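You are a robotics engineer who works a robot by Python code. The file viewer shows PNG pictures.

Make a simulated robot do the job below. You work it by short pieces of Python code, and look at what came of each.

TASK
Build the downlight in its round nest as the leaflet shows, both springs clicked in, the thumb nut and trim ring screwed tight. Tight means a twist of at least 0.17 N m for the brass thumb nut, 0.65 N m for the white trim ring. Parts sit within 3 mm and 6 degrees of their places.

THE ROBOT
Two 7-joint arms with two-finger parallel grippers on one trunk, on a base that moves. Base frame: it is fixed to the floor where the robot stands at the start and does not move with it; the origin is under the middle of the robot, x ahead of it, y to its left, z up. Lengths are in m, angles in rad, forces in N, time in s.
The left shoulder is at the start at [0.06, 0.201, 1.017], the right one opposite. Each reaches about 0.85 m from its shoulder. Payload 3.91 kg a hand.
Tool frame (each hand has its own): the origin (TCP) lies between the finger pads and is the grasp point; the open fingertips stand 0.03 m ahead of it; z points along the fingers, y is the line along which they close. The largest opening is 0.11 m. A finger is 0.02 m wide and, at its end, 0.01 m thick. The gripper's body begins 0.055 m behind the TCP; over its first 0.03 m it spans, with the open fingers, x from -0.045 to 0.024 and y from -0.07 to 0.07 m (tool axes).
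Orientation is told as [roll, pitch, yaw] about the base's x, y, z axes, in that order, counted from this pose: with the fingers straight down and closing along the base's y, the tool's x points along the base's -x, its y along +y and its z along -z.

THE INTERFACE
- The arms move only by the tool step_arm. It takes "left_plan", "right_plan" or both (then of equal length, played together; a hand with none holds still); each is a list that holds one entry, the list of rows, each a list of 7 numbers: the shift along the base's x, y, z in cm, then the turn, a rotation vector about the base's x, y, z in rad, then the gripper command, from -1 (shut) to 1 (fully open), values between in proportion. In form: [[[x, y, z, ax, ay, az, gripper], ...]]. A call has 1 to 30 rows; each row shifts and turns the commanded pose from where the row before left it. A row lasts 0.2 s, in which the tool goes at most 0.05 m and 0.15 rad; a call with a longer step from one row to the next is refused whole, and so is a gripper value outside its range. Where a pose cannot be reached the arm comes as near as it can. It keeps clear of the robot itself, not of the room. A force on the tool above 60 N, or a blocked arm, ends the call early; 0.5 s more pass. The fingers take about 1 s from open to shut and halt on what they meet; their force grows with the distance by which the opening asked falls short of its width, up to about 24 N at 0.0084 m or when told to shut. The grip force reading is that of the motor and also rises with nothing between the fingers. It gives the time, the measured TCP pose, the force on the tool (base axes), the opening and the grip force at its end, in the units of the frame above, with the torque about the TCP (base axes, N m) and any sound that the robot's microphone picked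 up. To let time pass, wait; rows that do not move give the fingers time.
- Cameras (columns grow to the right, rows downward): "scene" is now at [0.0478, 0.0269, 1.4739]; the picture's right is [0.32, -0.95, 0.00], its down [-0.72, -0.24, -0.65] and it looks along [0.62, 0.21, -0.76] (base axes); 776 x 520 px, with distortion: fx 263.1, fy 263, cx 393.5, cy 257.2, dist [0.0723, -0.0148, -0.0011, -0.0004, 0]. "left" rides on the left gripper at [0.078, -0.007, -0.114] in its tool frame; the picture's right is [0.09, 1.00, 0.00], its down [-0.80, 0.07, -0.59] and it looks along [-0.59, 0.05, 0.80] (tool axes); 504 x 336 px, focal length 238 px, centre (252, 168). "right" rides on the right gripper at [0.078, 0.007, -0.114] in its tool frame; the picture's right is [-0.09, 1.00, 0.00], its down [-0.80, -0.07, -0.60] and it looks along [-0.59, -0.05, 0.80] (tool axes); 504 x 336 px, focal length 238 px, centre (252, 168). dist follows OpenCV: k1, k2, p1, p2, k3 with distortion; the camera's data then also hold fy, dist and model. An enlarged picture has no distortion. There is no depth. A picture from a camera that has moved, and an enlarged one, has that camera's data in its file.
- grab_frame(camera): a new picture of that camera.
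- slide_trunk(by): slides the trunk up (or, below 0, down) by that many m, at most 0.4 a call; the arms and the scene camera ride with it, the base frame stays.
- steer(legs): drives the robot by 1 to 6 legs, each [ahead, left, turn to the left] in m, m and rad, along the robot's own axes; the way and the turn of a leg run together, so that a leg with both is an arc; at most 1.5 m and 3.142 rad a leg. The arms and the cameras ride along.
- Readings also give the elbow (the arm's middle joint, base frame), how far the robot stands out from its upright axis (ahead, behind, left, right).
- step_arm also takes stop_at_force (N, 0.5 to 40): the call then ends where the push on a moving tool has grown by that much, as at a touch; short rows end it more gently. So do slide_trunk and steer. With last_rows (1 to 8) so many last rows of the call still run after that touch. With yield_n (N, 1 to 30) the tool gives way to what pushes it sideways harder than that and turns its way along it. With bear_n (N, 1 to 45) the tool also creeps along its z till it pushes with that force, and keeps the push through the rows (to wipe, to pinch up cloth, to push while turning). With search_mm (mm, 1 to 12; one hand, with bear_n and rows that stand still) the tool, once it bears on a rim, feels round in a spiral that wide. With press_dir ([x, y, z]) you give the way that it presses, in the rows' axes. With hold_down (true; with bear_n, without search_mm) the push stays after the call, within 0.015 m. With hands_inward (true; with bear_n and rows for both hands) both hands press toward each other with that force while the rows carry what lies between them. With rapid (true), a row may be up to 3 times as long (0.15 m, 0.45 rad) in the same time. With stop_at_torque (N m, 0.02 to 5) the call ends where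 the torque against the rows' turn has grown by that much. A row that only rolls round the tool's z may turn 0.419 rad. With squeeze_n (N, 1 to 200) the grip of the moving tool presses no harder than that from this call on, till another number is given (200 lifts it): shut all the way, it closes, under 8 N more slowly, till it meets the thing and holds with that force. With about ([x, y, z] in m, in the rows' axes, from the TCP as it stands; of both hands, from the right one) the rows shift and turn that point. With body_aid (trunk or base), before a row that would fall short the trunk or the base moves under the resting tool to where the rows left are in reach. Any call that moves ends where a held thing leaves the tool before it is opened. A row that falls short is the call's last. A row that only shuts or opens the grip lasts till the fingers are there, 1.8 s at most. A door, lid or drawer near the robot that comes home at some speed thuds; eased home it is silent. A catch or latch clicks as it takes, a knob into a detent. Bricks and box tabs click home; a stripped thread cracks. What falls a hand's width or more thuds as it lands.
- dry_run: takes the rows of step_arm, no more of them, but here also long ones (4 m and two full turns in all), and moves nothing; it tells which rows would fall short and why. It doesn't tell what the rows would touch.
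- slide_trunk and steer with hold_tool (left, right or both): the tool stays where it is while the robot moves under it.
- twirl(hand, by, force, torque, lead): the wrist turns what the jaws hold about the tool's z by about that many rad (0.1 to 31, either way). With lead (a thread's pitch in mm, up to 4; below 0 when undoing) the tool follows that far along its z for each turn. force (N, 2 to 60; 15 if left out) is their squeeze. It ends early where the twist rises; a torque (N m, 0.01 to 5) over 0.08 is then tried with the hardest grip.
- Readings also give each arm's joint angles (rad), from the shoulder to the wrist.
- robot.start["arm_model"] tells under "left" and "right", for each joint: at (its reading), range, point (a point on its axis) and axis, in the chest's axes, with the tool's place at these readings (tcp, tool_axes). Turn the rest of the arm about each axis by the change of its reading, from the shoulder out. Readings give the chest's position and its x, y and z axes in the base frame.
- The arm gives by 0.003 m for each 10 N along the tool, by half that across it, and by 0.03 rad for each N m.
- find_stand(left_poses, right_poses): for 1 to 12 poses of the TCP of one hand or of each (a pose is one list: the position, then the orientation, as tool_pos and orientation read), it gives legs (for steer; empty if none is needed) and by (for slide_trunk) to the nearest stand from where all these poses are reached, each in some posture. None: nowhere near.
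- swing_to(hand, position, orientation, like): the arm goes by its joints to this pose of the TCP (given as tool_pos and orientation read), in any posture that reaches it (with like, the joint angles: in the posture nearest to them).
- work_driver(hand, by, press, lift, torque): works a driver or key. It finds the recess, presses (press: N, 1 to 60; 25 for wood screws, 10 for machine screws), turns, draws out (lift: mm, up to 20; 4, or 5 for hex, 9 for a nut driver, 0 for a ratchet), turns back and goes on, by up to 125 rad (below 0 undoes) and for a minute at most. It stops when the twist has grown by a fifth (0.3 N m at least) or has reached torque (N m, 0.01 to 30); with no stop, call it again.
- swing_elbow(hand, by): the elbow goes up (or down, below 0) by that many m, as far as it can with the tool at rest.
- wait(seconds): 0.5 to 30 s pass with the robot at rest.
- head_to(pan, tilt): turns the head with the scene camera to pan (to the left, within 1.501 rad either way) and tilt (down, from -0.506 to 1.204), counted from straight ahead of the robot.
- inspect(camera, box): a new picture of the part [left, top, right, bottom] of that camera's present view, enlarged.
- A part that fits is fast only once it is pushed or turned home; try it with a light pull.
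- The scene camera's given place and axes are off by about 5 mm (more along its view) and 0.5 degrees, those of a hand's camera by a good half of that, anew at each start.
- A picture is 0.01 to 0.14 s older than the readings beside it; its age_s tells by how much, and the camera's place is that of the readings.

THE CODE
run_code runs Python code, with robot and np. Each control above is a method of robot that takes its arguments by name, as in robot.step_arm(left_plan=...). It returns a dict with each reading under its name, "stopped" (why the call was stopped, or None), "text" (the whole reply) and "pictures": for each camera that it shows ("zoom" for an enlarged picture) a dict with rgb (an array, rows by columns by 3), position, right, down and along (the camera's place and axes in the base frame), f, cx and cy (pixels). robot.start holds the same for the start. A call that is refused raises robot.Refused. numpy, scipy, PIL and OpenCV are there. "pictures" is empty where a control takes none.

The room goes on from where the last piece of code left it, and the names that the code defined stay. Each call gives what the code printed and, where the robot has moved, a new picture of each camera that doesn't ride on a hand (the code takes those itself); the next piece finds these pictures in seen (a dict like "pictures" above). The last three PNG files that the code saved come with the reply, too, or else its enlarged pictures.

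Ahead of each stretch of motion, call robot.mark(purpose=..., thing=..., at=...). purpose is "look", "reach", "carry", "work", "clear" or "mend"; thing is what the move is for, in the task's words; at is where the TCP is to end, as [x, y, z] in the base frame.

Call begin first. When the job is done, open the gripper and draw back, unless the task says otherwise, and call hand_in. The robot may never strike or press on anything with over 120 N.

Request:
begin()

```text
The code runs in /workdir/runs/start0.
t: 0.0
left_tool_pos: [0.3692, 0.326, 1.0877]
left_orientation: [0.0, 0.003, 0.001]
left_ft_force: [0.3, 0.0, -0.9]
left_moment: [0.03, 0.0, 0.0]
left_gripper_width: 0.1099
left_grasp_force: 0.1
left_joint angles: [0.082, -0.003, 0.01, 1.688, -0.353, 1.438, -0.028]
left_elbow: [0.0577, 0.3168, 1.3358]
right_tool_pos: [0.4448, -0.03, 1.0989]
right_orientation: [0.001, 0.001, -0.001]
right_ft_force: [0.7, -0.1, 1.2]
right_moment: [0.02, -0.01, -0.01]
right_gripper_width: 0.1097
right_grasp_force: 0.0
right_joint angles: [-0.759, 0.51, -0.253, 1.347, -0.18, 1.48, 0.56]
right_elbow: [0.1816, -0.1973, 1.3331]
trunk travel left (down, up): [-0.461, 0.129]
robot x, y, heading: [0.0007, -0.0017, -0.004]
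stands out: [0.496, 0.287, 0.397, 0.298]
chest position: [0.0017, 0.001, 1.0167]
chest axes: [[1.0, 0.0, -0.0014], [0.0, 1.0, -0.0007], [0.0014, 0.0007, 1.0]]
head pan, tilt: [0.328, 0.86]
at 0 s; pictures: scene
```

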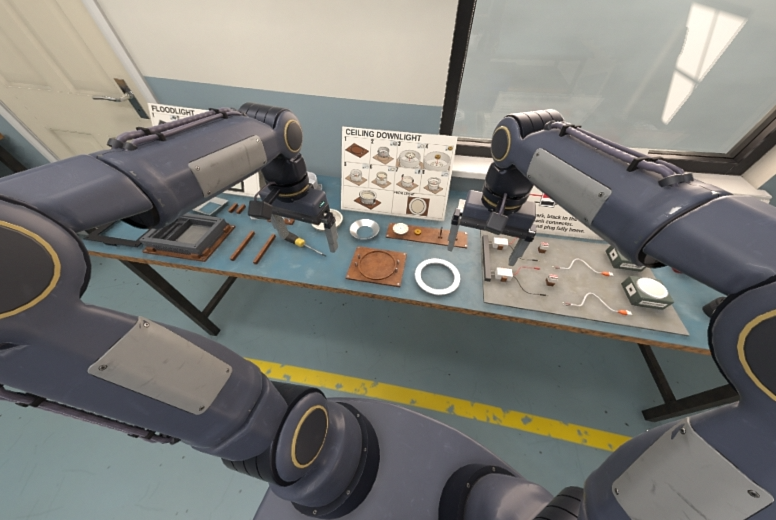

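```python
from PIL import Image
def save(p,name):
    Image.fromarray(p['rgb']).save(name)
def zoom(cam,box,name):
    r=robot.inspect(camera=cam,box=box)
    p=r['pictures']['zoom']; save(p,name); return p
a=zoom('scene',[335,120,460,225],'a.png')
print(a['rgb'].shape,{k:v for k,v in a.items() if k!='rgb'})
b=zoom('scene',[270,190,480,310],'b.png')
print(robot.start.keys()); print(robot.start['arm_model'])
```

```text
(519, 776, 3) {'position': array([0.0478, 0.0269, 1.4739]), 'right': array([ 3.225e-01, -9.466e-01,  2.000e-04]), 'down': array([-0.7182, -0.2448, -0.6513]), 'along': array([ 0.6166,  0.2099, -0.7588]), 'f': 1332.7, 'cx': 367.8, 'cy': 681.6, 'age_s': 0.1}
dict_keys(['stopped', 'text', 't', 'left_tool_pos', 'left_orientation', 'left_ft_force', 'left_moment', 'left_gripper_width', 'left_grasp_force', 'left_joint angles', 'left_elbow', 'right_tool_pos', 'right_orientation', 'right_ft_force', 'right_moment', 'right_gripper_width', 'right_grasp_force', 'right_joint angles', 'right_elbow', 'trunk travel left (down, up)', 'robot x, y, heading', 'stands out', 'chest position', 'chest axes', 'head pan, tilt', 'pictures', 'arm_model'])
{'left': {'at': [0.08273, -0.00367, 0.011, 1.68861, -0.35221, 1.4385, -0.02793], 'range': [[-2.25147, 2.25147], [-1.46608, 2.05949], [-2.56563, 2.56563], [0.03491, 2.6529], [-2.86234, 2.86234], [-2.00713, 2.00713], [-3.00197, 3.00197]], 'point': [[0.0588, 0.1456, -0.1508], [0.0586, 0.2007, 0.0005], [0.0581, 0.2354, 0.0957], [0.0569, 0.3163, 0.3181], [0.1558, 0.319, 0.3051], [0.3661, 0.325, 0.2775], [0.3662, 0.325, 0.2075]], 'axis': [[-0.0013, 0.3422, 0.9396], [-0.0822, 0.9364, -0.3412], [0.0049, -0.342, -0.9397], [-0.0712, 0.9372, -0.3414], [-0.9911, -0.0279, 0.13], [-0.028, 0.9996, 0.0006], [-0.0018, -0.0007, 1.0]], 'slides': [False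, False, False, False, False, False, False], 'tcp': [0.3665, 0.3251, 0.0725], 'tool_axes': [[-1.0, 0.0, -0.0018], [0.0, 1.0, 0.0007], [0.0018, 0.0007, -1.0]]}, 'right': {'at': [-0.76009, 0.50964, -0.25307, 1.34687, -0.17925, 1.47934, 0.55938], 'range': [[-2.25147, 2.25147], [-1.46608, 2.05949], [-2.56563, 2.56563], [0.03491, 2.6529], [-2.86234, 2.86234], [-2.00713, 2.00713], [-3.00197, 3.00197]], 'point': [[0.0588, -0.1468, -0.151], [0.0586, -0.2021, 0.0002], [0.0943, -0.2005, 0.0951], [0.1776, -0.1968, 0.3165], [0.2619, -0.144, 0.3075], [0.441, -0.0319, 0.2886], [0.4411, -0.0318, 0.2186]], 'axis': [[0.0013, 0.3436, -0.9391], [-0.6894, 0.6807, 0.248], [0.3523, 0.0158, 0.9358], [-0.5088, 0.8424, 0.1773], [0.8441, 0.5287, -0.0893], [-0.5308, 0.8475, -0.0003], [0.0018, 0.0008, -1.0]], 'slides': [False, False, False, False, False, False, False], 'tcp': [0.4414, -0.0317, 0.0836], 'tool_axes': [[-1.0, -0.0001, -0.0018], [-0.0001, 1.0, 0.0008], [0.0018, 0.0008, -1.0]]}}
at 0 s; pictures: a.png, b.png
```

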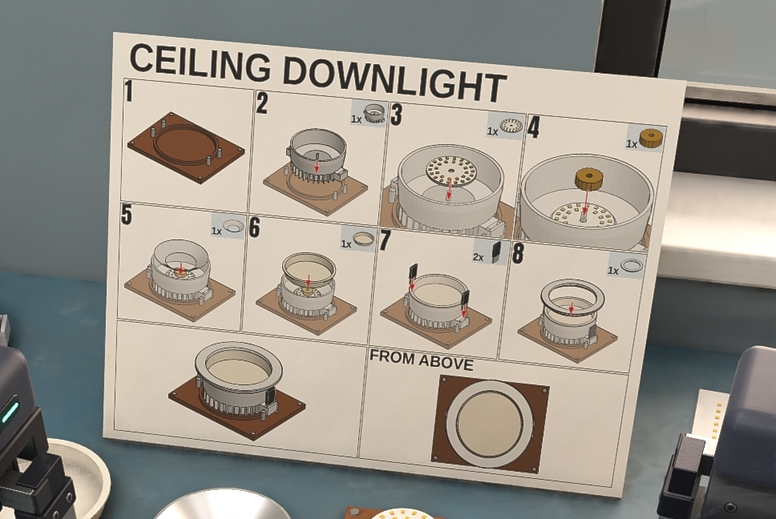

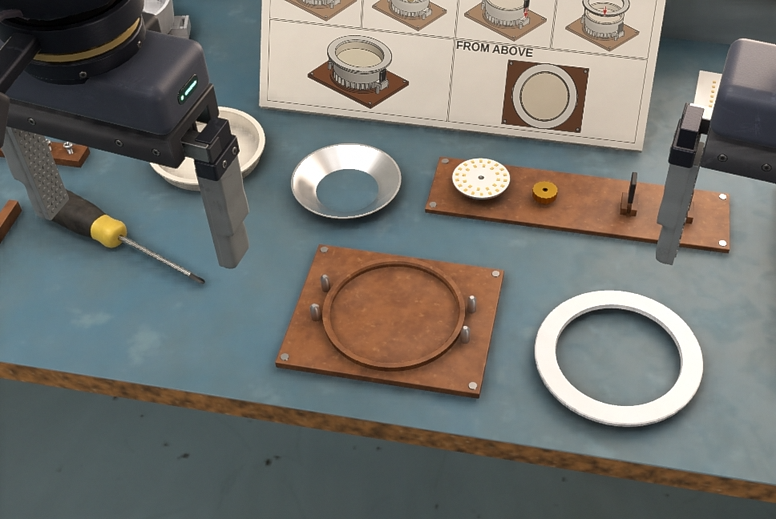

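```python
a=zoom('scene',[340,134,398,167],'a.png')
b=zoom('scene',[394,138,454,174],'b.png')
c=zoom('scene',[340,160,398,193],'c.png')
```

```text
at 0 s; pictures: a.png, b.png, c.png
```

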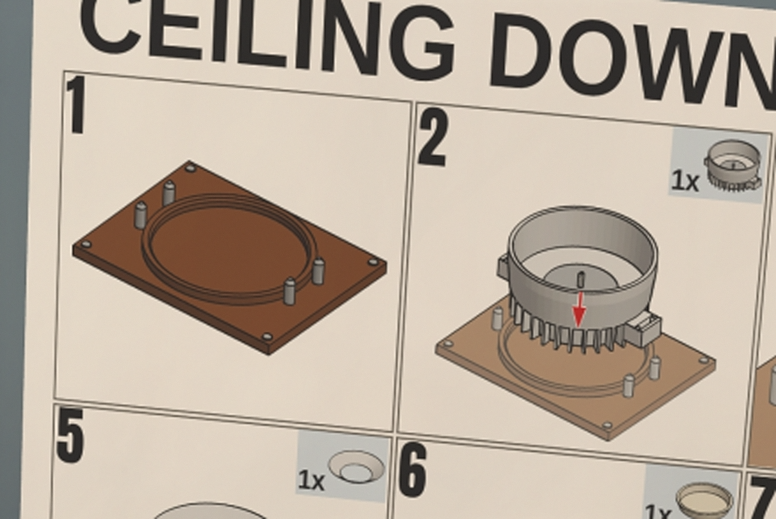

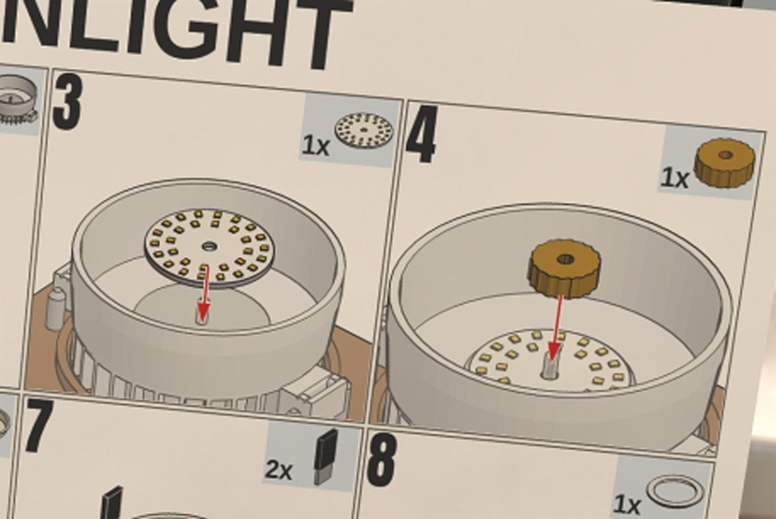

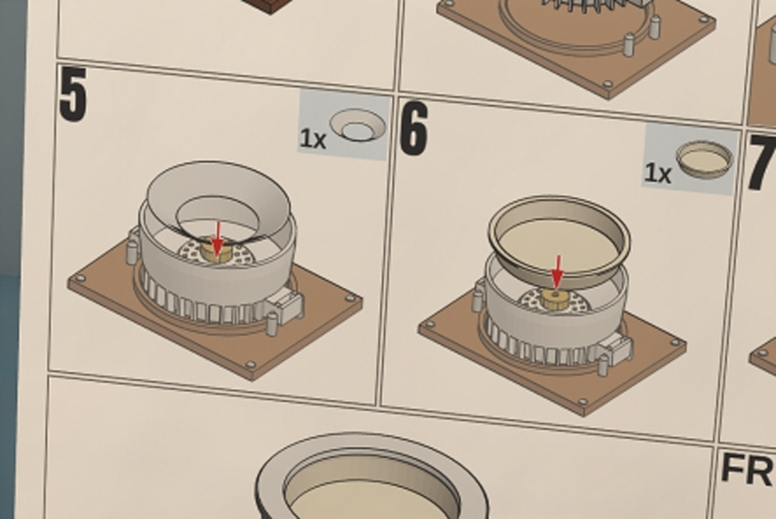

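```python
a=zoom('scene',[392,165,450,198],'a.png')
b=zoom('scene',[345,183,395,215],'b.png')
c=zoom('scene',[392,190,446,222],'c.png')
```

```text
at 0 s; pictures: a.png, b.png, c.png
```

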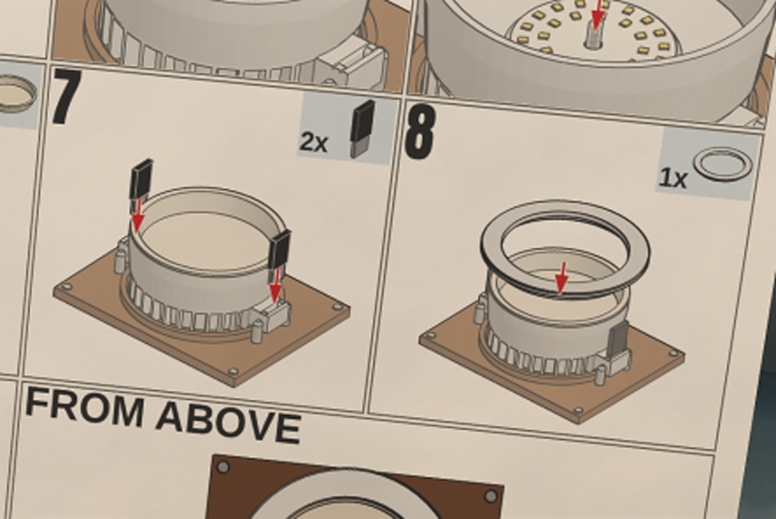

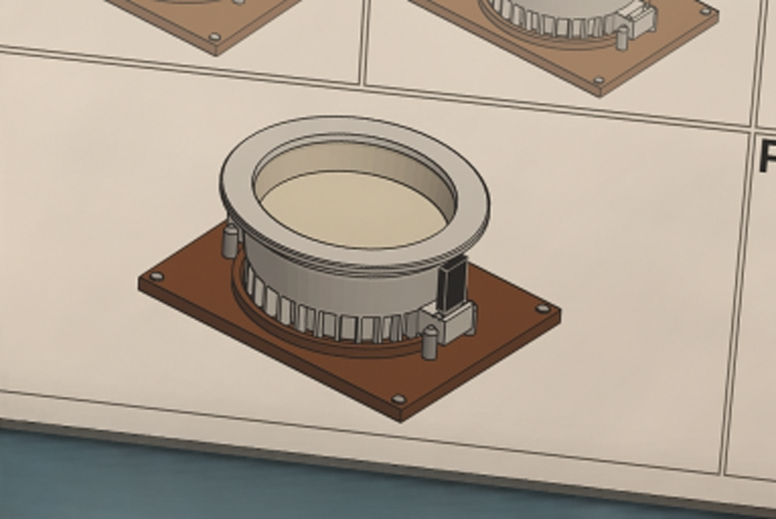

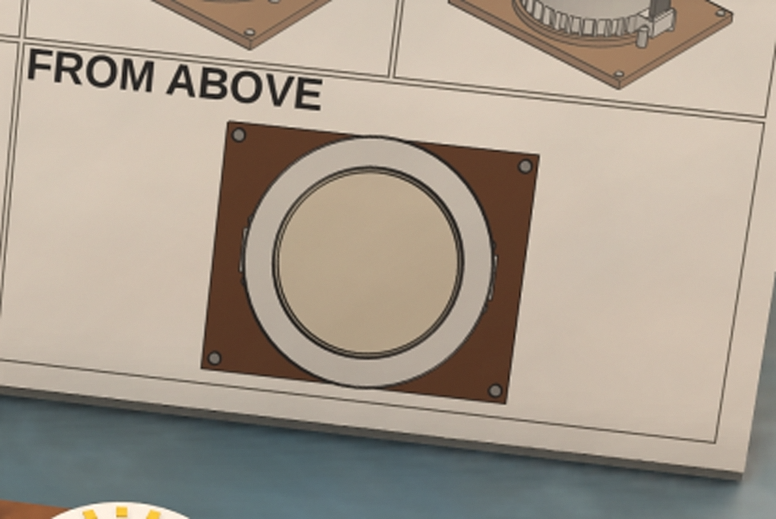

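```python
def grab(cam,name=None):
    r=robot.grab_frame(camera=cam); p=r['pictures'][cam]
    if name: save(p,name)
    return p
L0=grab('left','a.png'); R0=grab('right','b.png')
for p in (L0,R0): print({k:v for k,v in p.items() if k!='rgb'})
S0=grab('scene');print({k:v for k,v in S0.items() if k!='rgb'})
```

```text
{'position': array([0.2916, 0.3199, 1.2017]), 'right': array([-8.850e-02,  9.961e-01, -1.000e-04]), 'down': array([0.802 , 0.0713, 0.5931]), 'along': array([ 0.5908,  0.0525, -0.8052]), 'f': 237.7, 'cx': 252.0, 'cy': 168.0, 'age_s': 0.09}
{'position': array([ 0.3661, -0.0233,  1.213 ]), 'right': array([ 0.0875,  0.9961, -0.0012]), 'down': array([ 0.8016, -0.0697,  0.5938]), 'along': array([ 0.5915, -0.0529, -0.8046]), 'f': 237.7, 'cx': 252.0, 'cy': 168.0, 'age_s': 0.098}
{'position': array([0.0478, 0.0269, 1.4739]), 'right': array([ 3.225e-01, -9.466e-01,  2.000e-04]), 'down': array([-0.7182, -0.2448, -0.6513]), 'along': array([ 0.6166,  0.2099, -0.7588]), 'f': 263.1, 'cx': 393.5, 'cy': 257.2, 'fy': 263.0, 'dist': array([ 0.0723, -0.0148, -0.0011, -0.0004,  0.    ]), 'model': 'radial', 'age_s': 0.1}
at 0 s; pictures: a.png, b.png
```

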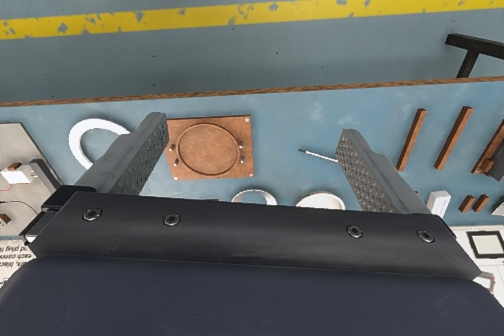

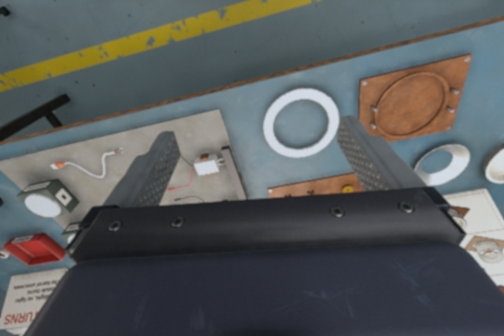

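```python
Sn=zoom('scene',[335,235,420,295],'a.png')
Ln=zoom('left',[155,105,275,190],'b.png')
Rn=zoom('right',[345,45,485,145],'c.png')
def info(p): print({k:(np.round(v,4).tolist() if isinstance(v,np.ndarray) else v) for k,v in p.items() if k!='rgb'},p['rgb'].shape)
for p in (Sn,Ln,Rn): info(p)
```

```text
{'position': [0.0478, 0.0269, 1.4739], 'right': [0.3225, -0.9466, 0.0002], 'down': [-0.7182, -0.2448, -0.6513], 'along': [0.6166, 0.2099, -0.7588], 'f': 2277.8, 'cx': 525.5, 'cy': 192.1, 'age_s': 0.1} (519, 776, 3)
{'position': [0.2916, 0.3199, 1.2017], 'right': [-0.0885, 0.9961, -0.0001], 'down': [0.802, 0.0713, 0.5931], 'along': [0.5908, 0.0525, -0.8052], 'f': 939.8, 'cx': 398.3, 'cy': 249.0, 'age_s': 0.09} (336, 504, 3)
{'position': [0.3661, -0.0233, 1.213], 'right': [0.0875, 0.9961, -0.0012], 'down': [0.8016, -0.0697, 0.5938], 'along': [0.5915, -0.0529, -0.8046], 'f': 798.8, 'cx': -295.7, 'cy': 413.3, 'age_s': 0.098} (336, 504, 3)
at 0 s; pictures: a.png, b.png, c.png
```

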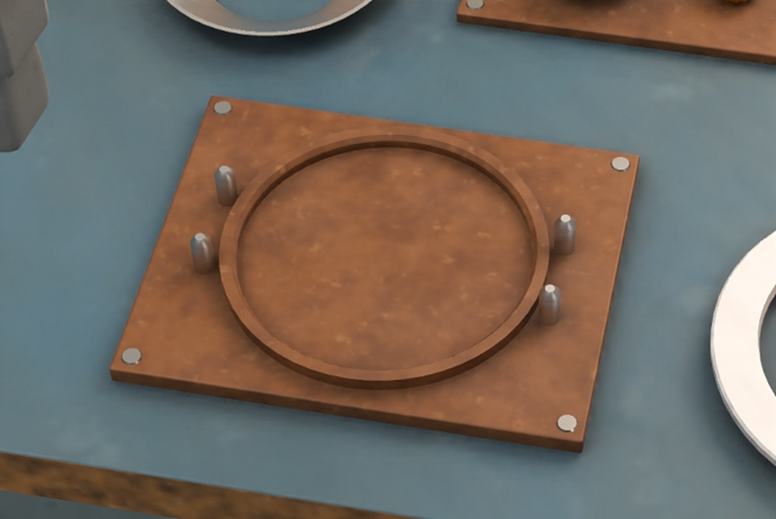

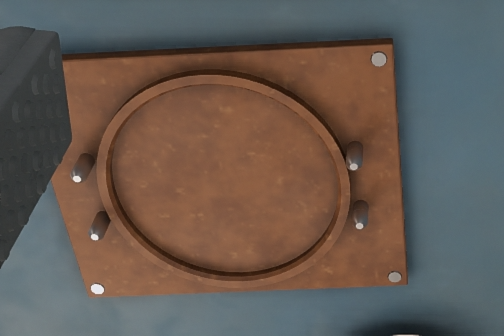

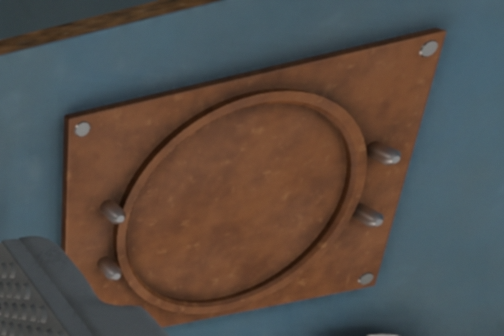

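```python
import cv2
from scipy.spatial.transform import Rotation as Rot
np.set_printoptions(precision=4,suppress=True,linewidth=150)
def ray(p,u,v):
    if 'dist' in p:
        K=np.array([[p['f'],0,p['cx']],[0,p['fy'],p['cy']],[0,0,1]])
        x,y=cv2.undistortPoints(np.array([[[u,v]]],float),K,np.array(p['dist']))[0,0]
    else:
        x=(u-p['cx'])/p['f']; y=(v-p['cy'])/p['f']
    d=np.array(p['along'])+x*np.array(p['right'])+y*np.array(p['down'])
    return np.array(p['position']),d/np.linalg.norm(d)
def onz(p,u,v,z):
    o,d=ray(p,u,v); return o+d*(z-o[2])/d[2]
def proj(p,X):
    X=np.atleast_2d(X)-p['position']
    c=np.stack([X@p['right'],X@p['down'],X@p['along']],1)
    if 'dist' in p:
        K=np.array([[p['f'],0,p['cx']],[0,p['fy'],p['cy']],[0,0,1]])
        return cv2.projectPoints(c,np.zeros(3),np.zeros(3),K,np.array(p['dist']))[0][:,0].squeeze()
    return np.stack([p['cx']+p['f']*c[:,0]/c[:,2],p['cy']+p['f']*c[:,1]/c[:,2]],1).squeeze()
def tri(*obs):
    A=np.zeros((3,3));b=np.zeros(3);rs=[]
    for p,u,v in obs:
        o,d=ray(p,u,v);M=np.eye(3)-np.outer(d,d);A+=M;b+=M@o;rs.append((o,M))
    X=np.linalg.solve(A,b)
    return X,np.array([np.linalg.norm(M@(X-o)) for o,M in rs])
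pts={'NL':[(Sn,131,356),(Ln,379,59),(Rn,428,49)],
'FL':[(Sn,222,107),(Ln,395,277),(Rn,366,279)],
'FR':[(Sn,620,163),(Ln,97,289)],
'NR':[(Sn,567,423),(Rn,82,129)],
'pinLN':[(Sn,200,237),(Ln,353,167),(Rn,397,158)],
'pinLF':[(Sn,223,170),(Ln,360,226),(Rn,380,221)],
'pinRN':[(Sn,550,288),(Ln,77,178),(Rn,121,218)],
'pinRF':[(Sn,566,218),(Ln,94,237),(Rn,117,276)]}
for k,o in pts.items():
    print(k,*tri(*o))
    if len(o)==3: print('   LR',*tri(*o[1:]),' SL',*tri(*o[:2]),' SR',*tri(o[0],o[2]))
Sh=zoom('scene',[270,160,360,240],'a.png')
Lh=zoom('left',[215,160,365,230],'b.png')
St=zoom('scene',[380,210,480,260],'c.png')
```

```text
NL [0.4865 0.3299 0.7824] [0.0033 0.002  0.0018]
   LR [0.4871 0.328  0.7833] [0.0008 0.0008]  SL [0.4807 0.3283 0.7917] [0.0017 0.0017]  SR [0.4908 0.3369 0.7729] [0.0001 0.0001]
FL [0.6153 0.3487 0.7843] [0.0041 0.0026 0.0017]
   LR [0.6161 0.3468 0.7857] [0.0003 0.0003]  SL [0.6058 0.3464 0.7953] [0.0025 0.0025]  SR [0.6227 0.3574 0.7722] [0.001 0.001]
FR [0.6269 0.1838 0.7976] [0.0024 0.0024]
NR [0.5182 0.1706 0.768 ] [0. 0.]
pinLN [0.5344 0.3208 0.8028] [0.0034 0.0022 0.0013]
   LR [0.5351 0.3191 0.804 ] [0.0001 0.0001]  SL [0.5288 0.3196 0.8105] [0.0022 0.0022]  SR [0.539  0.3274 0.7933] [0.0005 0.0005]
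pinLF [0.5694 0.3265 0.8024] [0.0037 0.0024 0.0014]
   LR [0.5702 0.3248 0.8038] [0.0003 0.0003]  SL [0.5627 0.3251 0.8108] [0.0025 0.0025]  SR [0.575  0.3338 0.792 ] [0.0009 0.0009]
pinRN [0.5525 0.1851 0.8055] [0.0041 0.0019 0.0029]
   LR [0.5538 0.1833 0.8061] [0.0011 0.0011]  SL [0.546  0.1862 0.8128] [0.0018 0.0018]  SR [0.5629 0.1926 0.788 ] [0.0005 0.0005]
pinRF [0.587  0.1901 0.8062] [0.0044 0.0019 0.0028]
   LR [0.5885 0.1883 0.807 ] [0.0008 0.0008]  SL [0.5799 0.1911 0.8135] [0.0022 0.0022]  SR [0.5993 0.1981 0.7872] [0.001 0.001]
at 0 s; pictures: a.png, b.png, c.png
```

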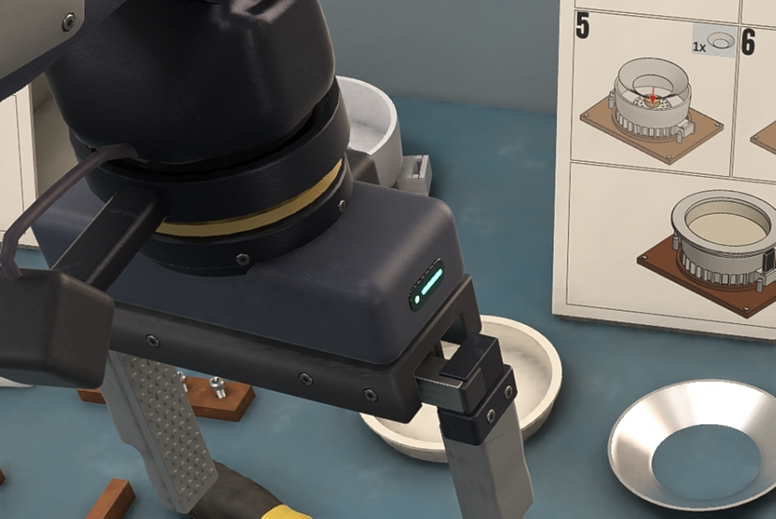

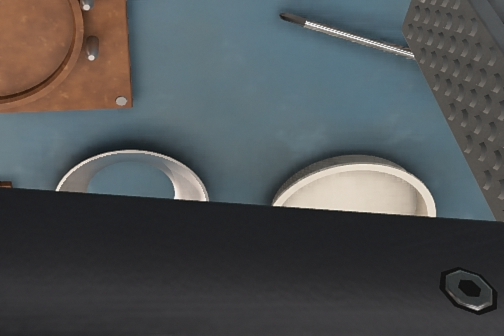

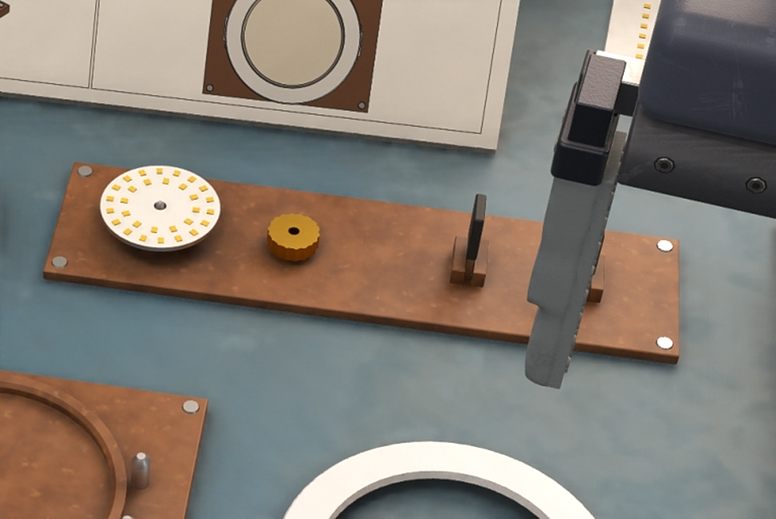

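```python
zt=0.776
for n,(p,u,v,z) in {'hous_lug':(Sh,417,168,0.80),'hous rim right':(Sh,397,115,0.83),'diff right':(Sh,562,368,0.795),'diff left':(Sh,360,415,0.795),'refl hole':(Sh,707,460,0.776),'refl left':(Sh,609,440,0.795),
 'led':(St,160,205,0.795),'ledL':(St,100,205,0.795),'ledR':(St,221,205,0.795),'nut':(St,294,231,0.795),'nutL':(St,267,231,0.795),'nutR':(St,320,231,0.795),'spr1':(St,479,208,0.82),'spr1base':(St,470,270,0.79),
 'trayNL':(St,59,262,0.784),'trayFL':(St,85,171,0.784),'trayFR':(St,665,245,0.784),'trayNR':(St,665,343,0.784),
 'ring':(S0,437,276,0.785),'ringL':(S0,414.5,276,0.785),'ringR':(S0,460,276,0.785),'edge1':(S0,270,280,zt),'edge2':(S0,480,311,zt),'edge3':(S0,700,347,zt),'leafL':(S0,341,210,zt),'leafR':(S0,444,221,zt),'leafTL':(S0,343,127,1.0),'leafTR':(S0,457,137,1.0),
 'sdtip':(S0,326,256,zt),'sdh':(S0,290,237,0.79)}.items():
    print(n,onz(p,u,v,z))
Sb=zoom('scene',[150,290,650,520],'a.png')
Sw=zoom('scene',[140,90,360,240],'b.png')
Sw2=zoom('scene',[440,150,720,340],'c.png')
```

```text
hous_lug [0.8775 0.6469 0.8   ]
hous rim right [0.8896 0.6614 0.83  ]
diff right [0.7304 0.4691 0.795 ]
diff left [0.6551 0.5619 0.795 ]
refl hole [0.7032 0.3658 0.776 ]
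refl left [0.6825 0.4161 0.795 ]
led [0.7445 0.2363 0.795 ]
ledL [0.7352 0.2636 0.795 ]
ledR [0.754  0.2085 0.795 ]
nut [0.7479 0.1704 0.795 ]
nutL [0.7438 0.1826 0.795 ]
nutR [0.7519 0.1587 0.795 ]
spr1 [0.7646 0.0882 0.82  ]
spr1base [0.7543 0.0861 0.79  ]
trayNL [0.7026 0.2731 0.784 ]
trayFL [0.7672 0.2824 0.784 ]
trayFR [0.8074 0.0016 0.784 ]
trayNR [ 0.7428 -0.0083  0.784 ]
ring [0.577  0.0579 0.785 ]
ringL [0.5534 0.1269 0.785 ]
ringR [ 0.601  -0.0122  0.785 ]
edge1 [0.3957 0.5636 0.776 ]
edge2 [ 0.4991 -0.0891  0.776 ]
edge3 [ 0.58   -0.6239  0.776 ]
leafL [0.787  0.5062 0.776 ]
leafR [0.8574 0.092  0.776 ]
leafTL [1.0157 0.5692 1.    ]
leafTR [1.0787 0.1236 1.    ]
sdtip [0.544  0.4448 0.776 ]
sdh [0.5737 0.6019 0.79  ]
at 0 s; pictures: a.png, b.png, c.png
```

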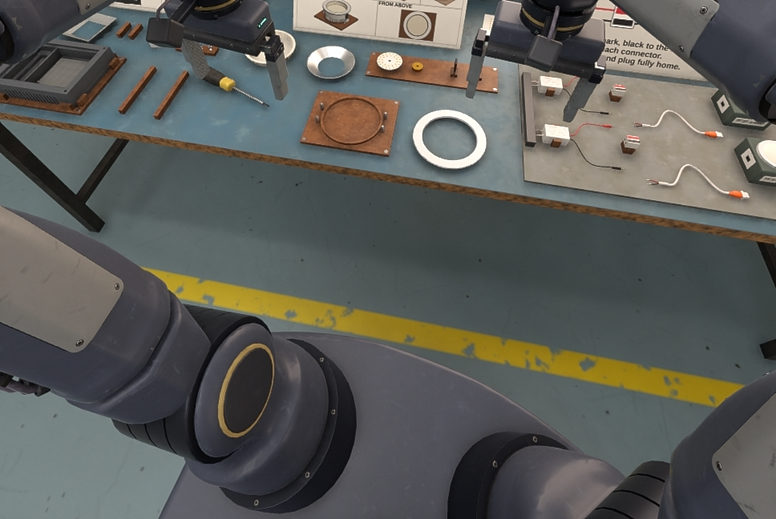

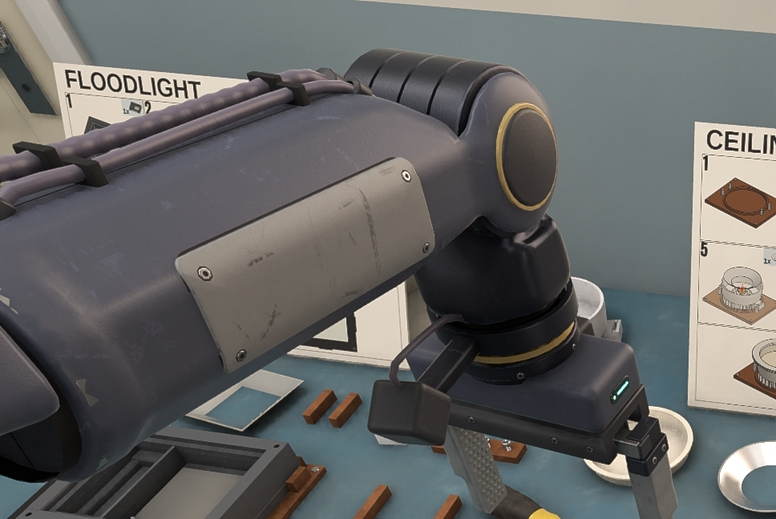

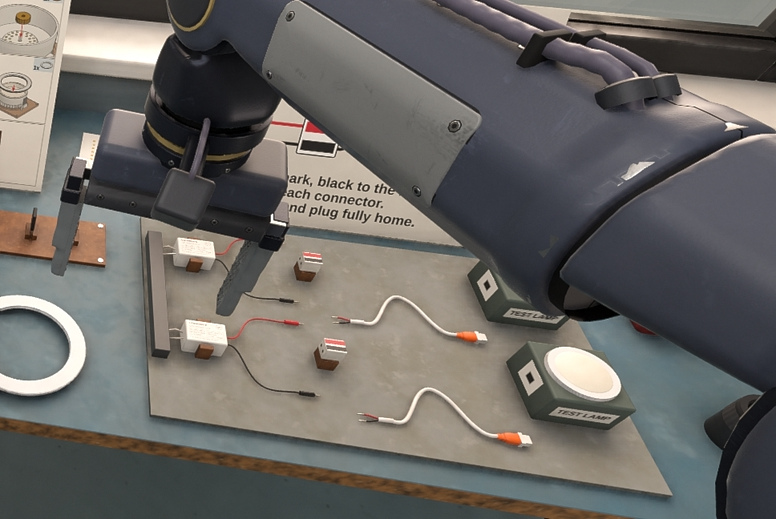

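```python
from scipy.optimize import least_squares
def circ(p,px,z):
    P=np.array([onz(p,u,v,z)[:2] for u,v in px])
    r=least_squares(lambda c:np.linalg.norm(P-c[:2],axis=1)-c[2],[*P.mean(0),0.05])
    return r.x,np.abs(r.fun).max()
print('nest ring inner top',circ(Ln,[(107,165),(210,84),(343,190),(245,278),(140,240),(300,110)],0.789))
print('housing rim',circ(Sh,[(338,76),(365,84),(385,96),(397,115),(390,138),(372,156)],0.826))
for u,v in [(340,399),(370,402),(400,408),(440,420),(480,438),(520,463),(550,488)]:
    print(onz(S0,u,v,0.85),onz(S0,u,v,0.776),onz(S0,u,v,0.72))
th=0.153
U=np.array([np.cos(th),np.sin(th),0]);V=np.array([-np.sin(th),np.cos(th),0]);Z=np.array([0,0,1.])
print(robot.find_stand(left_poses=[[0.86,0.71,0.83,0,0,th],[0.561,0.254,0.84,0,0,th],[0.69,0.515,0.81,0,0,th]],right_poses=[[0.561,0.254,0.84,0,0,th],[0.7445,0.236,0.81,0,0,th],[0.77,0.03,0.83,0,0,th],[0.577,0.058,0.81,0,0,th]])['text'])
print(robot.find_stand(left_poses=[[0.86,0.71,0.83,0,0,th]])['text'])
print(robot.find_stand(left_poses=[[0.96,0.71,0.83,0,0,th]])['text'])
print(robot.find_stand(left_poses=[[1.06,0.71,0.83,0,0,th]])['text'])
```

```text
nest ring inner top (array([0.5628, 0.2541, 0.0605]), np.float64(0.0011494014355481752))
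housing rim (array([0.8595, 0.7196, 0.0639]), np.float64(0.0008149756056489987))
[0.1455 0.179  0.85  ] [0.1571 0.1971 0.776 ] [0.1658 0.2107 0.72  ]
[0.1602 0.117  0.85  ] [0.1736 0.1277 0.776 ] [0.1837 0.1358 0.72  ]
[0.1701 0.0542 0.85  ] [0.1846 0.0574 0.776 ] [0.1956 0.0599 0.72  ]
[ 0.1767 -0.028   0.85  ] [ 0.192  -0.0345  0.776 ] [ 0.2036 -0.0395  0.72  ]
[ 0.1739 -0.1063  0.85  ] [ 0.1889 -0.1221  0.776 ] [ 0.2002 -0.134   0.72  ]
[ 0.1612 -0.1779  0.85  ] [ 0.1747 -0.2022  0.776 ] [ 0.1849 -0.2206  0.72  ]
[ 0.144  -0.2261  0.85  ] [ 0.1555 -0.2562  0.776 ] [ 0.1641 -0.2789  0.72  ]
legs: [[0.375, 0.3, 0.0]]
by: -0.2
legs: [[0.375, 0.225, 0.0]]
by: 0.1
legs: [[0.45, 0.3, 0.0]]
by: 0.1
legs: [[0.45, 0.45, 0.0], [0.0, 0.0, -0.262]]
by: 0.1
at 0 s; pictures: scene
```

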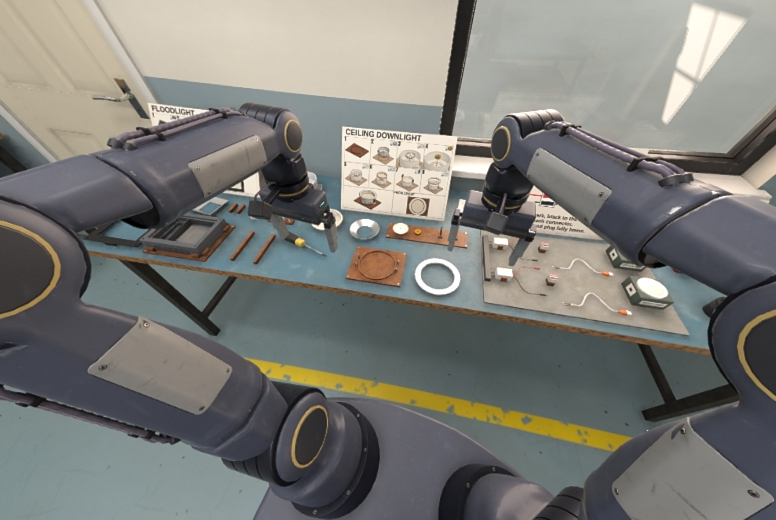

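```python
Sf1=zoom('scene',[255,200,355,262],'a.png')
Sf2=zoom('scene',[440,195,545,270],'b.png')
Sr=zoom('scene',[405,252,470,300],'c.png')
Rr=zoom('right',[245,75,365,205],'d.png')
Lr=zoom('left',[55,105,175,190],'e.png')
save(Sf1,'a.png');save(Sf2,'b.png');save(Sr,'c.png')
```

```text
at 0 s; pictures: a.png, b.png, c.png
```

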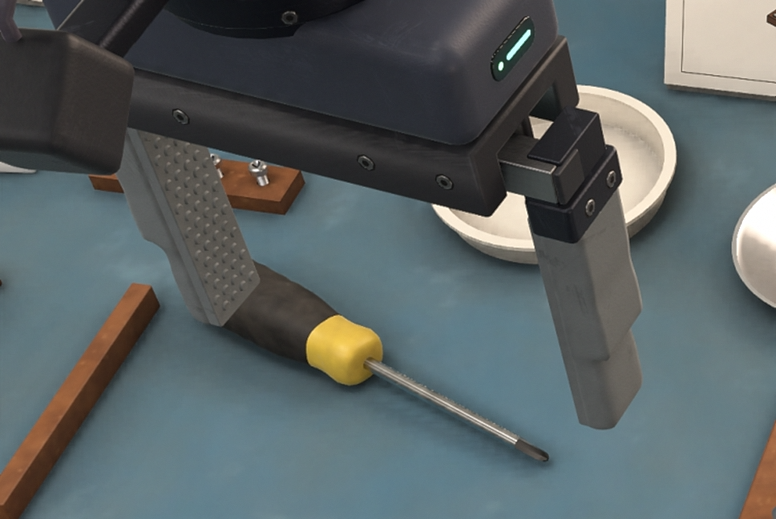

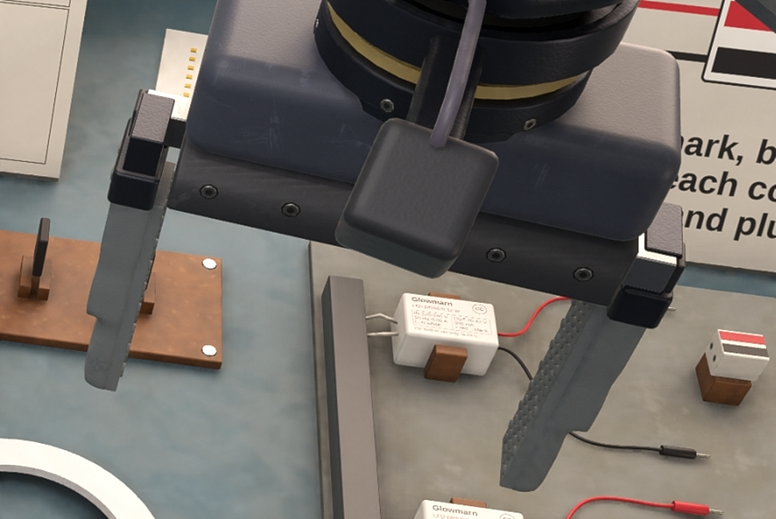

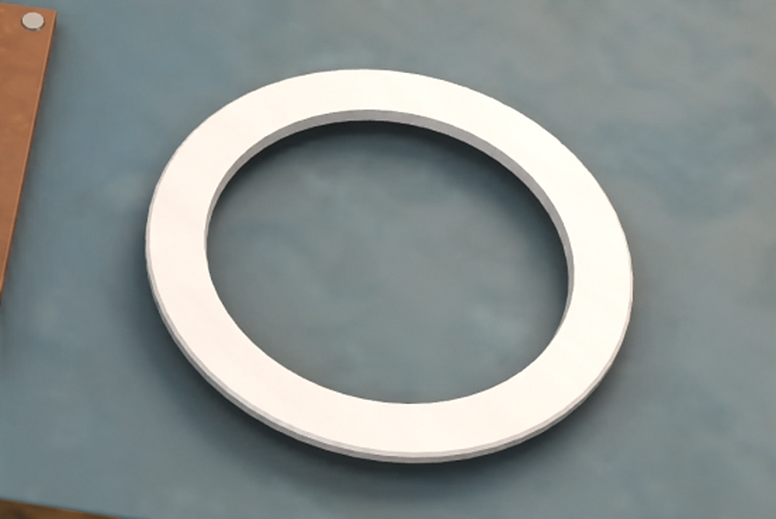

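```python
tgt=0.245*U+0.27*V
x0,y0,h0=robot.start['robot x, y, heading']
dth=th-h0
d=Rot.from_euler('z',-(h0+dth/2)).apply([tgt[0]-x0,tgt[1]-y0,0])
at=tgt+Rot.from_euler('z',dth).apply(robot.start['left_tool_pos'])
robot.mark(purpose='reach',thing='downlight housing',at=at.tolist())
st=robot.steer(legs=[[float(d[0]),float(d[1]),float(dth)]])
print(st['text'])
```

```text
t: 2.6
left_tool_pos: [0.5068, 0.6933, 1.0872]
left_orientation: [-0.001, 0.0, 0.169]
left_ft_force: [-0.7, 1.0, 0.2]
left_moment: [0.01, 0.0, 0.02]
left_gripper_width: 0.1099
left_grasp_force: 0.1
left_joint angles: [0.084, -0.002, 0.01, 1.686, -0.351, 1.44, -0.03]
left_elbow: [0.2044, 0.631, 1.3364]
right_tool_pos: [0.6405, 0.3552, 1.1003]
right_orientation: [-0.001, 0.001, 0.17]
right_ft_force: [-1.1, 0.4, 0.9]
right_moment: [0.0, -0.01, 0.0]
right_gripper_width: 0.1097
right_grasp_force: 0.0
right_joint angles: [-0.759, 0.511, -0.253, 1.344, -0.18, 1.482, 0.559]
right_elbow: [0.4062, 0.1477, 1.3313]
trunk travel left (down, up): [-0.461, 0.129]
robot x, y, heading: [0.1992, 0.3066, 0.172]
stands out: [0.497, 0.287, 0.397, 0.298]
chest position: [0.1983, 0.3098, 1.0177]
chest axes: [[0.9858, 0.1677, -0.0016], [-0.1677, 0.9858, -0.0009], [0.0014, 0.0012, 1.0]]
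head pan, tilt: [0.328, 0.86]
at 3 s; pictures: scene
```

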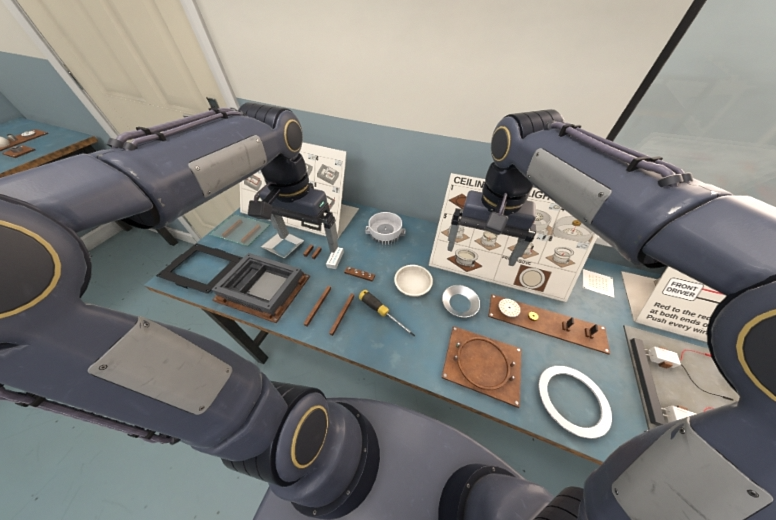

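```python
S1=grab('scene');info(S1)
S1h=zoom('scene',[355,205,415,250],'a.png')
S1d=zoom('scene',[388,258,488,324],'b.png')
S1n=zoom('scene',[425,322,545,410],'c.png')
```

```text
{'position': [0.2393, 0.3441, 1.4739], 'right': [0.4767, -0.8791, 0.0003], 'down': [-0.6671, -0.3619, -0.6512], 'along': [0.5726, 0.3102, -0.7589], 'f': 263.1, 'cx': 393.5, 'cy': 257.2, 'fy': 263.0, 'dist': [0.0723, -0.0148, -0.0011, -0.0004, 0.0], 'model': 'radial', 'age_s': 0.105} (520, 776, 3)
at 3 s; pictures: a.png, b.png, c.png
```

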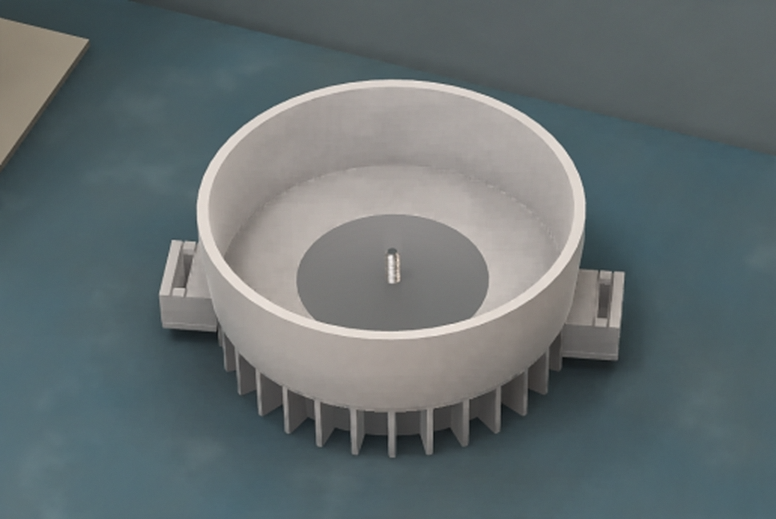

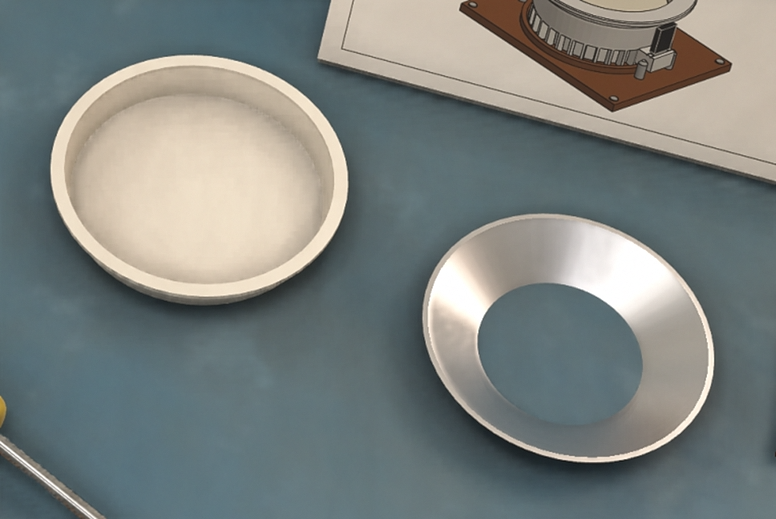

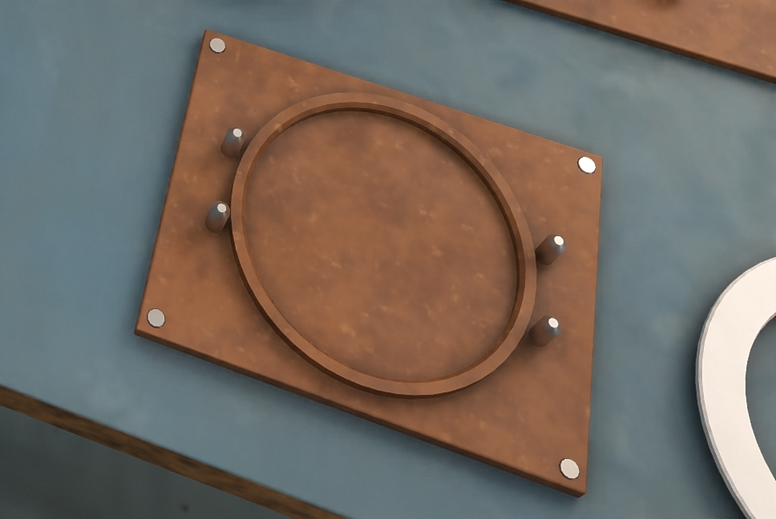

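```python
S1t=zoom('scene',[482,282,615,362],'a.png')
S1s=zoom('scene',[552,308,612,348],'b.png')
S1r=zoom('scene',[525,358,630,445],'c.png')
```

```text
at 3 s; pictures: a.png, b.png, c.png
```

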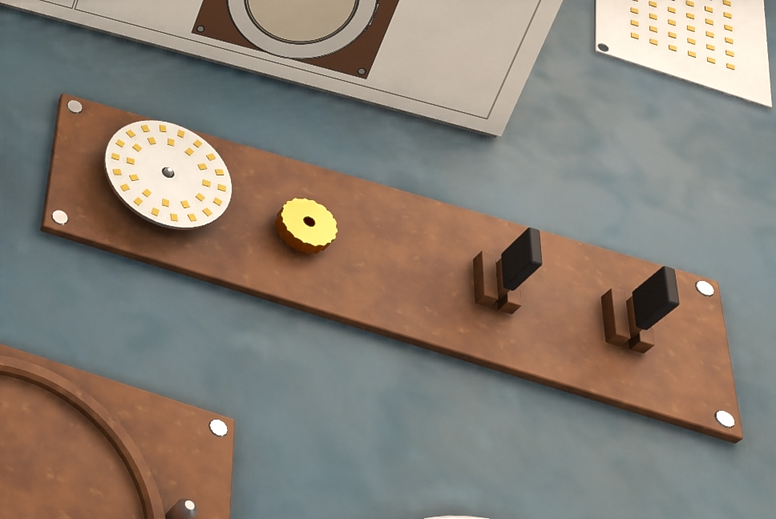

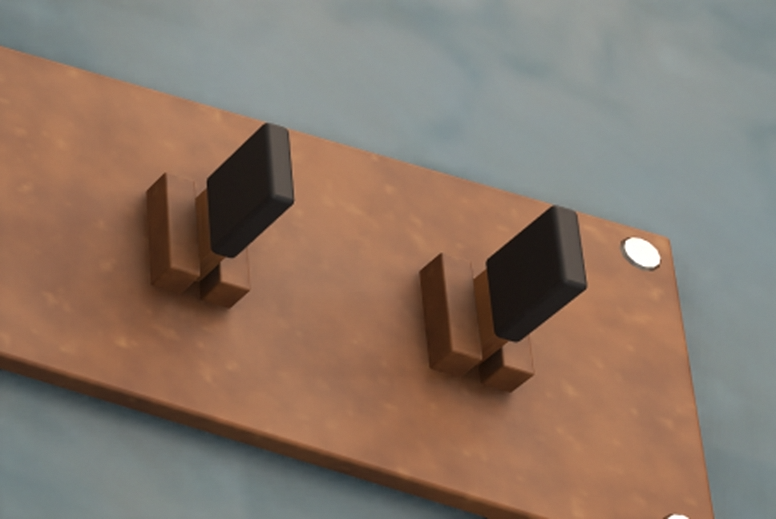

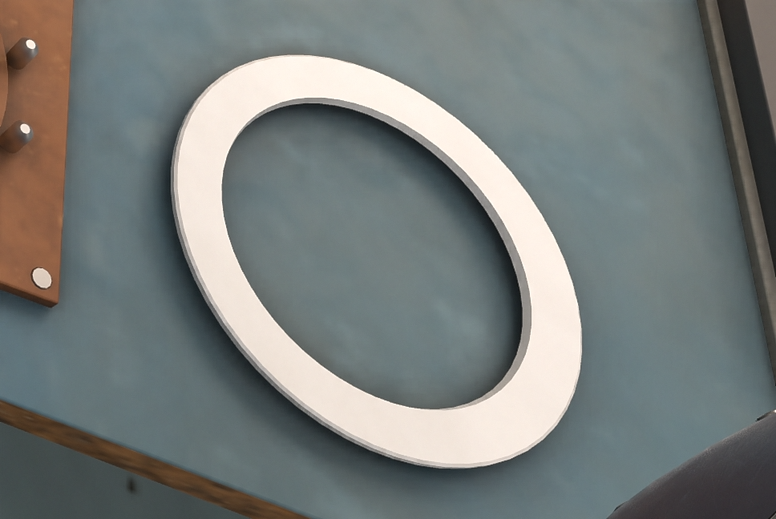

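```python
L1=grab('left','a.png'); R1=grab('right','b.png');info(L1);info(R1)
```

```text
{'position': [0.4308, 0.6739, 1.2022], 'right': [-0.2533, 0.9674, -0.0025], 'down': [0.7794, 0.2056, 0.5919], 'along': [0.573, 0.1479, -0.806], 'f': 237.7, 'cx': 252.0, 'cy': 168.0, 'age_s': 0.095} (336, 504, 3)
{'position': [0.5628, 0.3479, 1.213], 'right': [-0.0801, 0.9968, -0.0035], 'down': [0.8039, 0.0667, 0.5909], 'along': [0.5893, 0.0445, -0.8067], 'f': 237.7, 'cx': 252.0, 'cy': 168.0, 'age_s': 0.103} (336, 504, 3)
at 3 s; pictures: a.png, b.png
```

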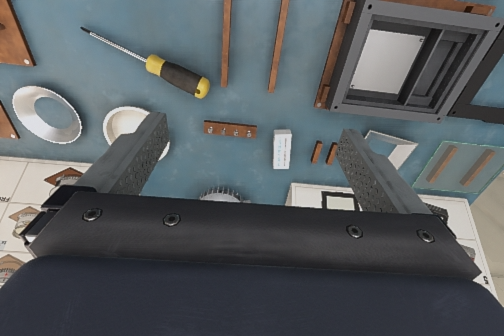

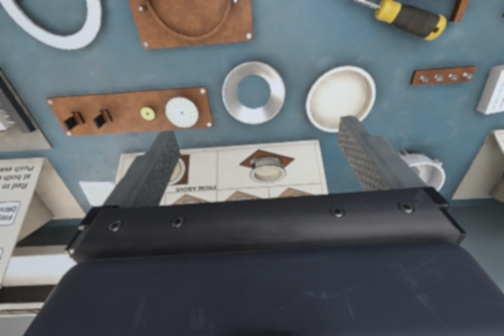

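```python
R1a=zoom('right',[128,78,222,140],'a.png')
R1b=zoom('right',[40,85,130,145],'b.png')
R1n=zoom('right',[120,0,262,80],'c.png')
```

```text
at 3 s; pictures: a.png, b.png, c.png
```

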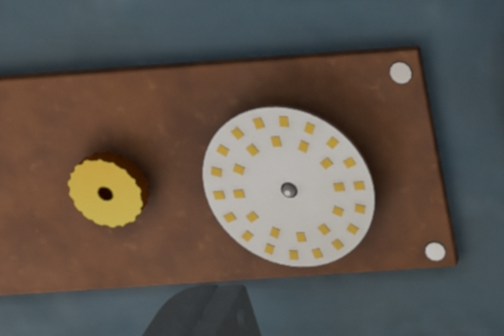

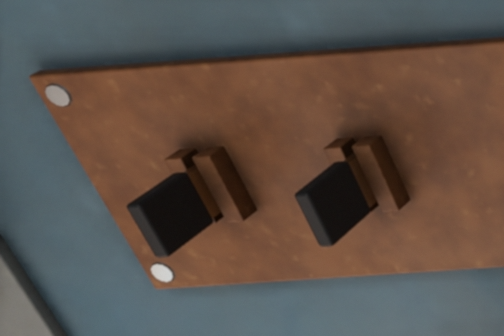

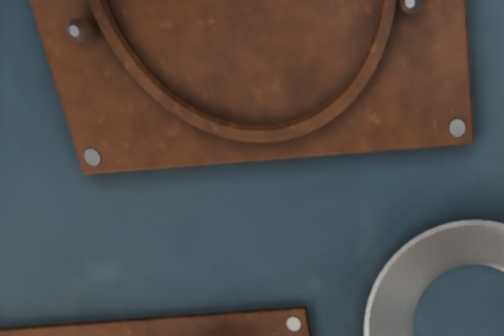

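```python
R1r=zoom('right',[200,55,308,128],'a.png')
R1d=zoom('right',[285,60,397,136],'b.png')
L1r=zoom('left',[0,55,140,150],'c.png')
```

```text
at 3 s; pictures: a.png, b.png, c.png
```

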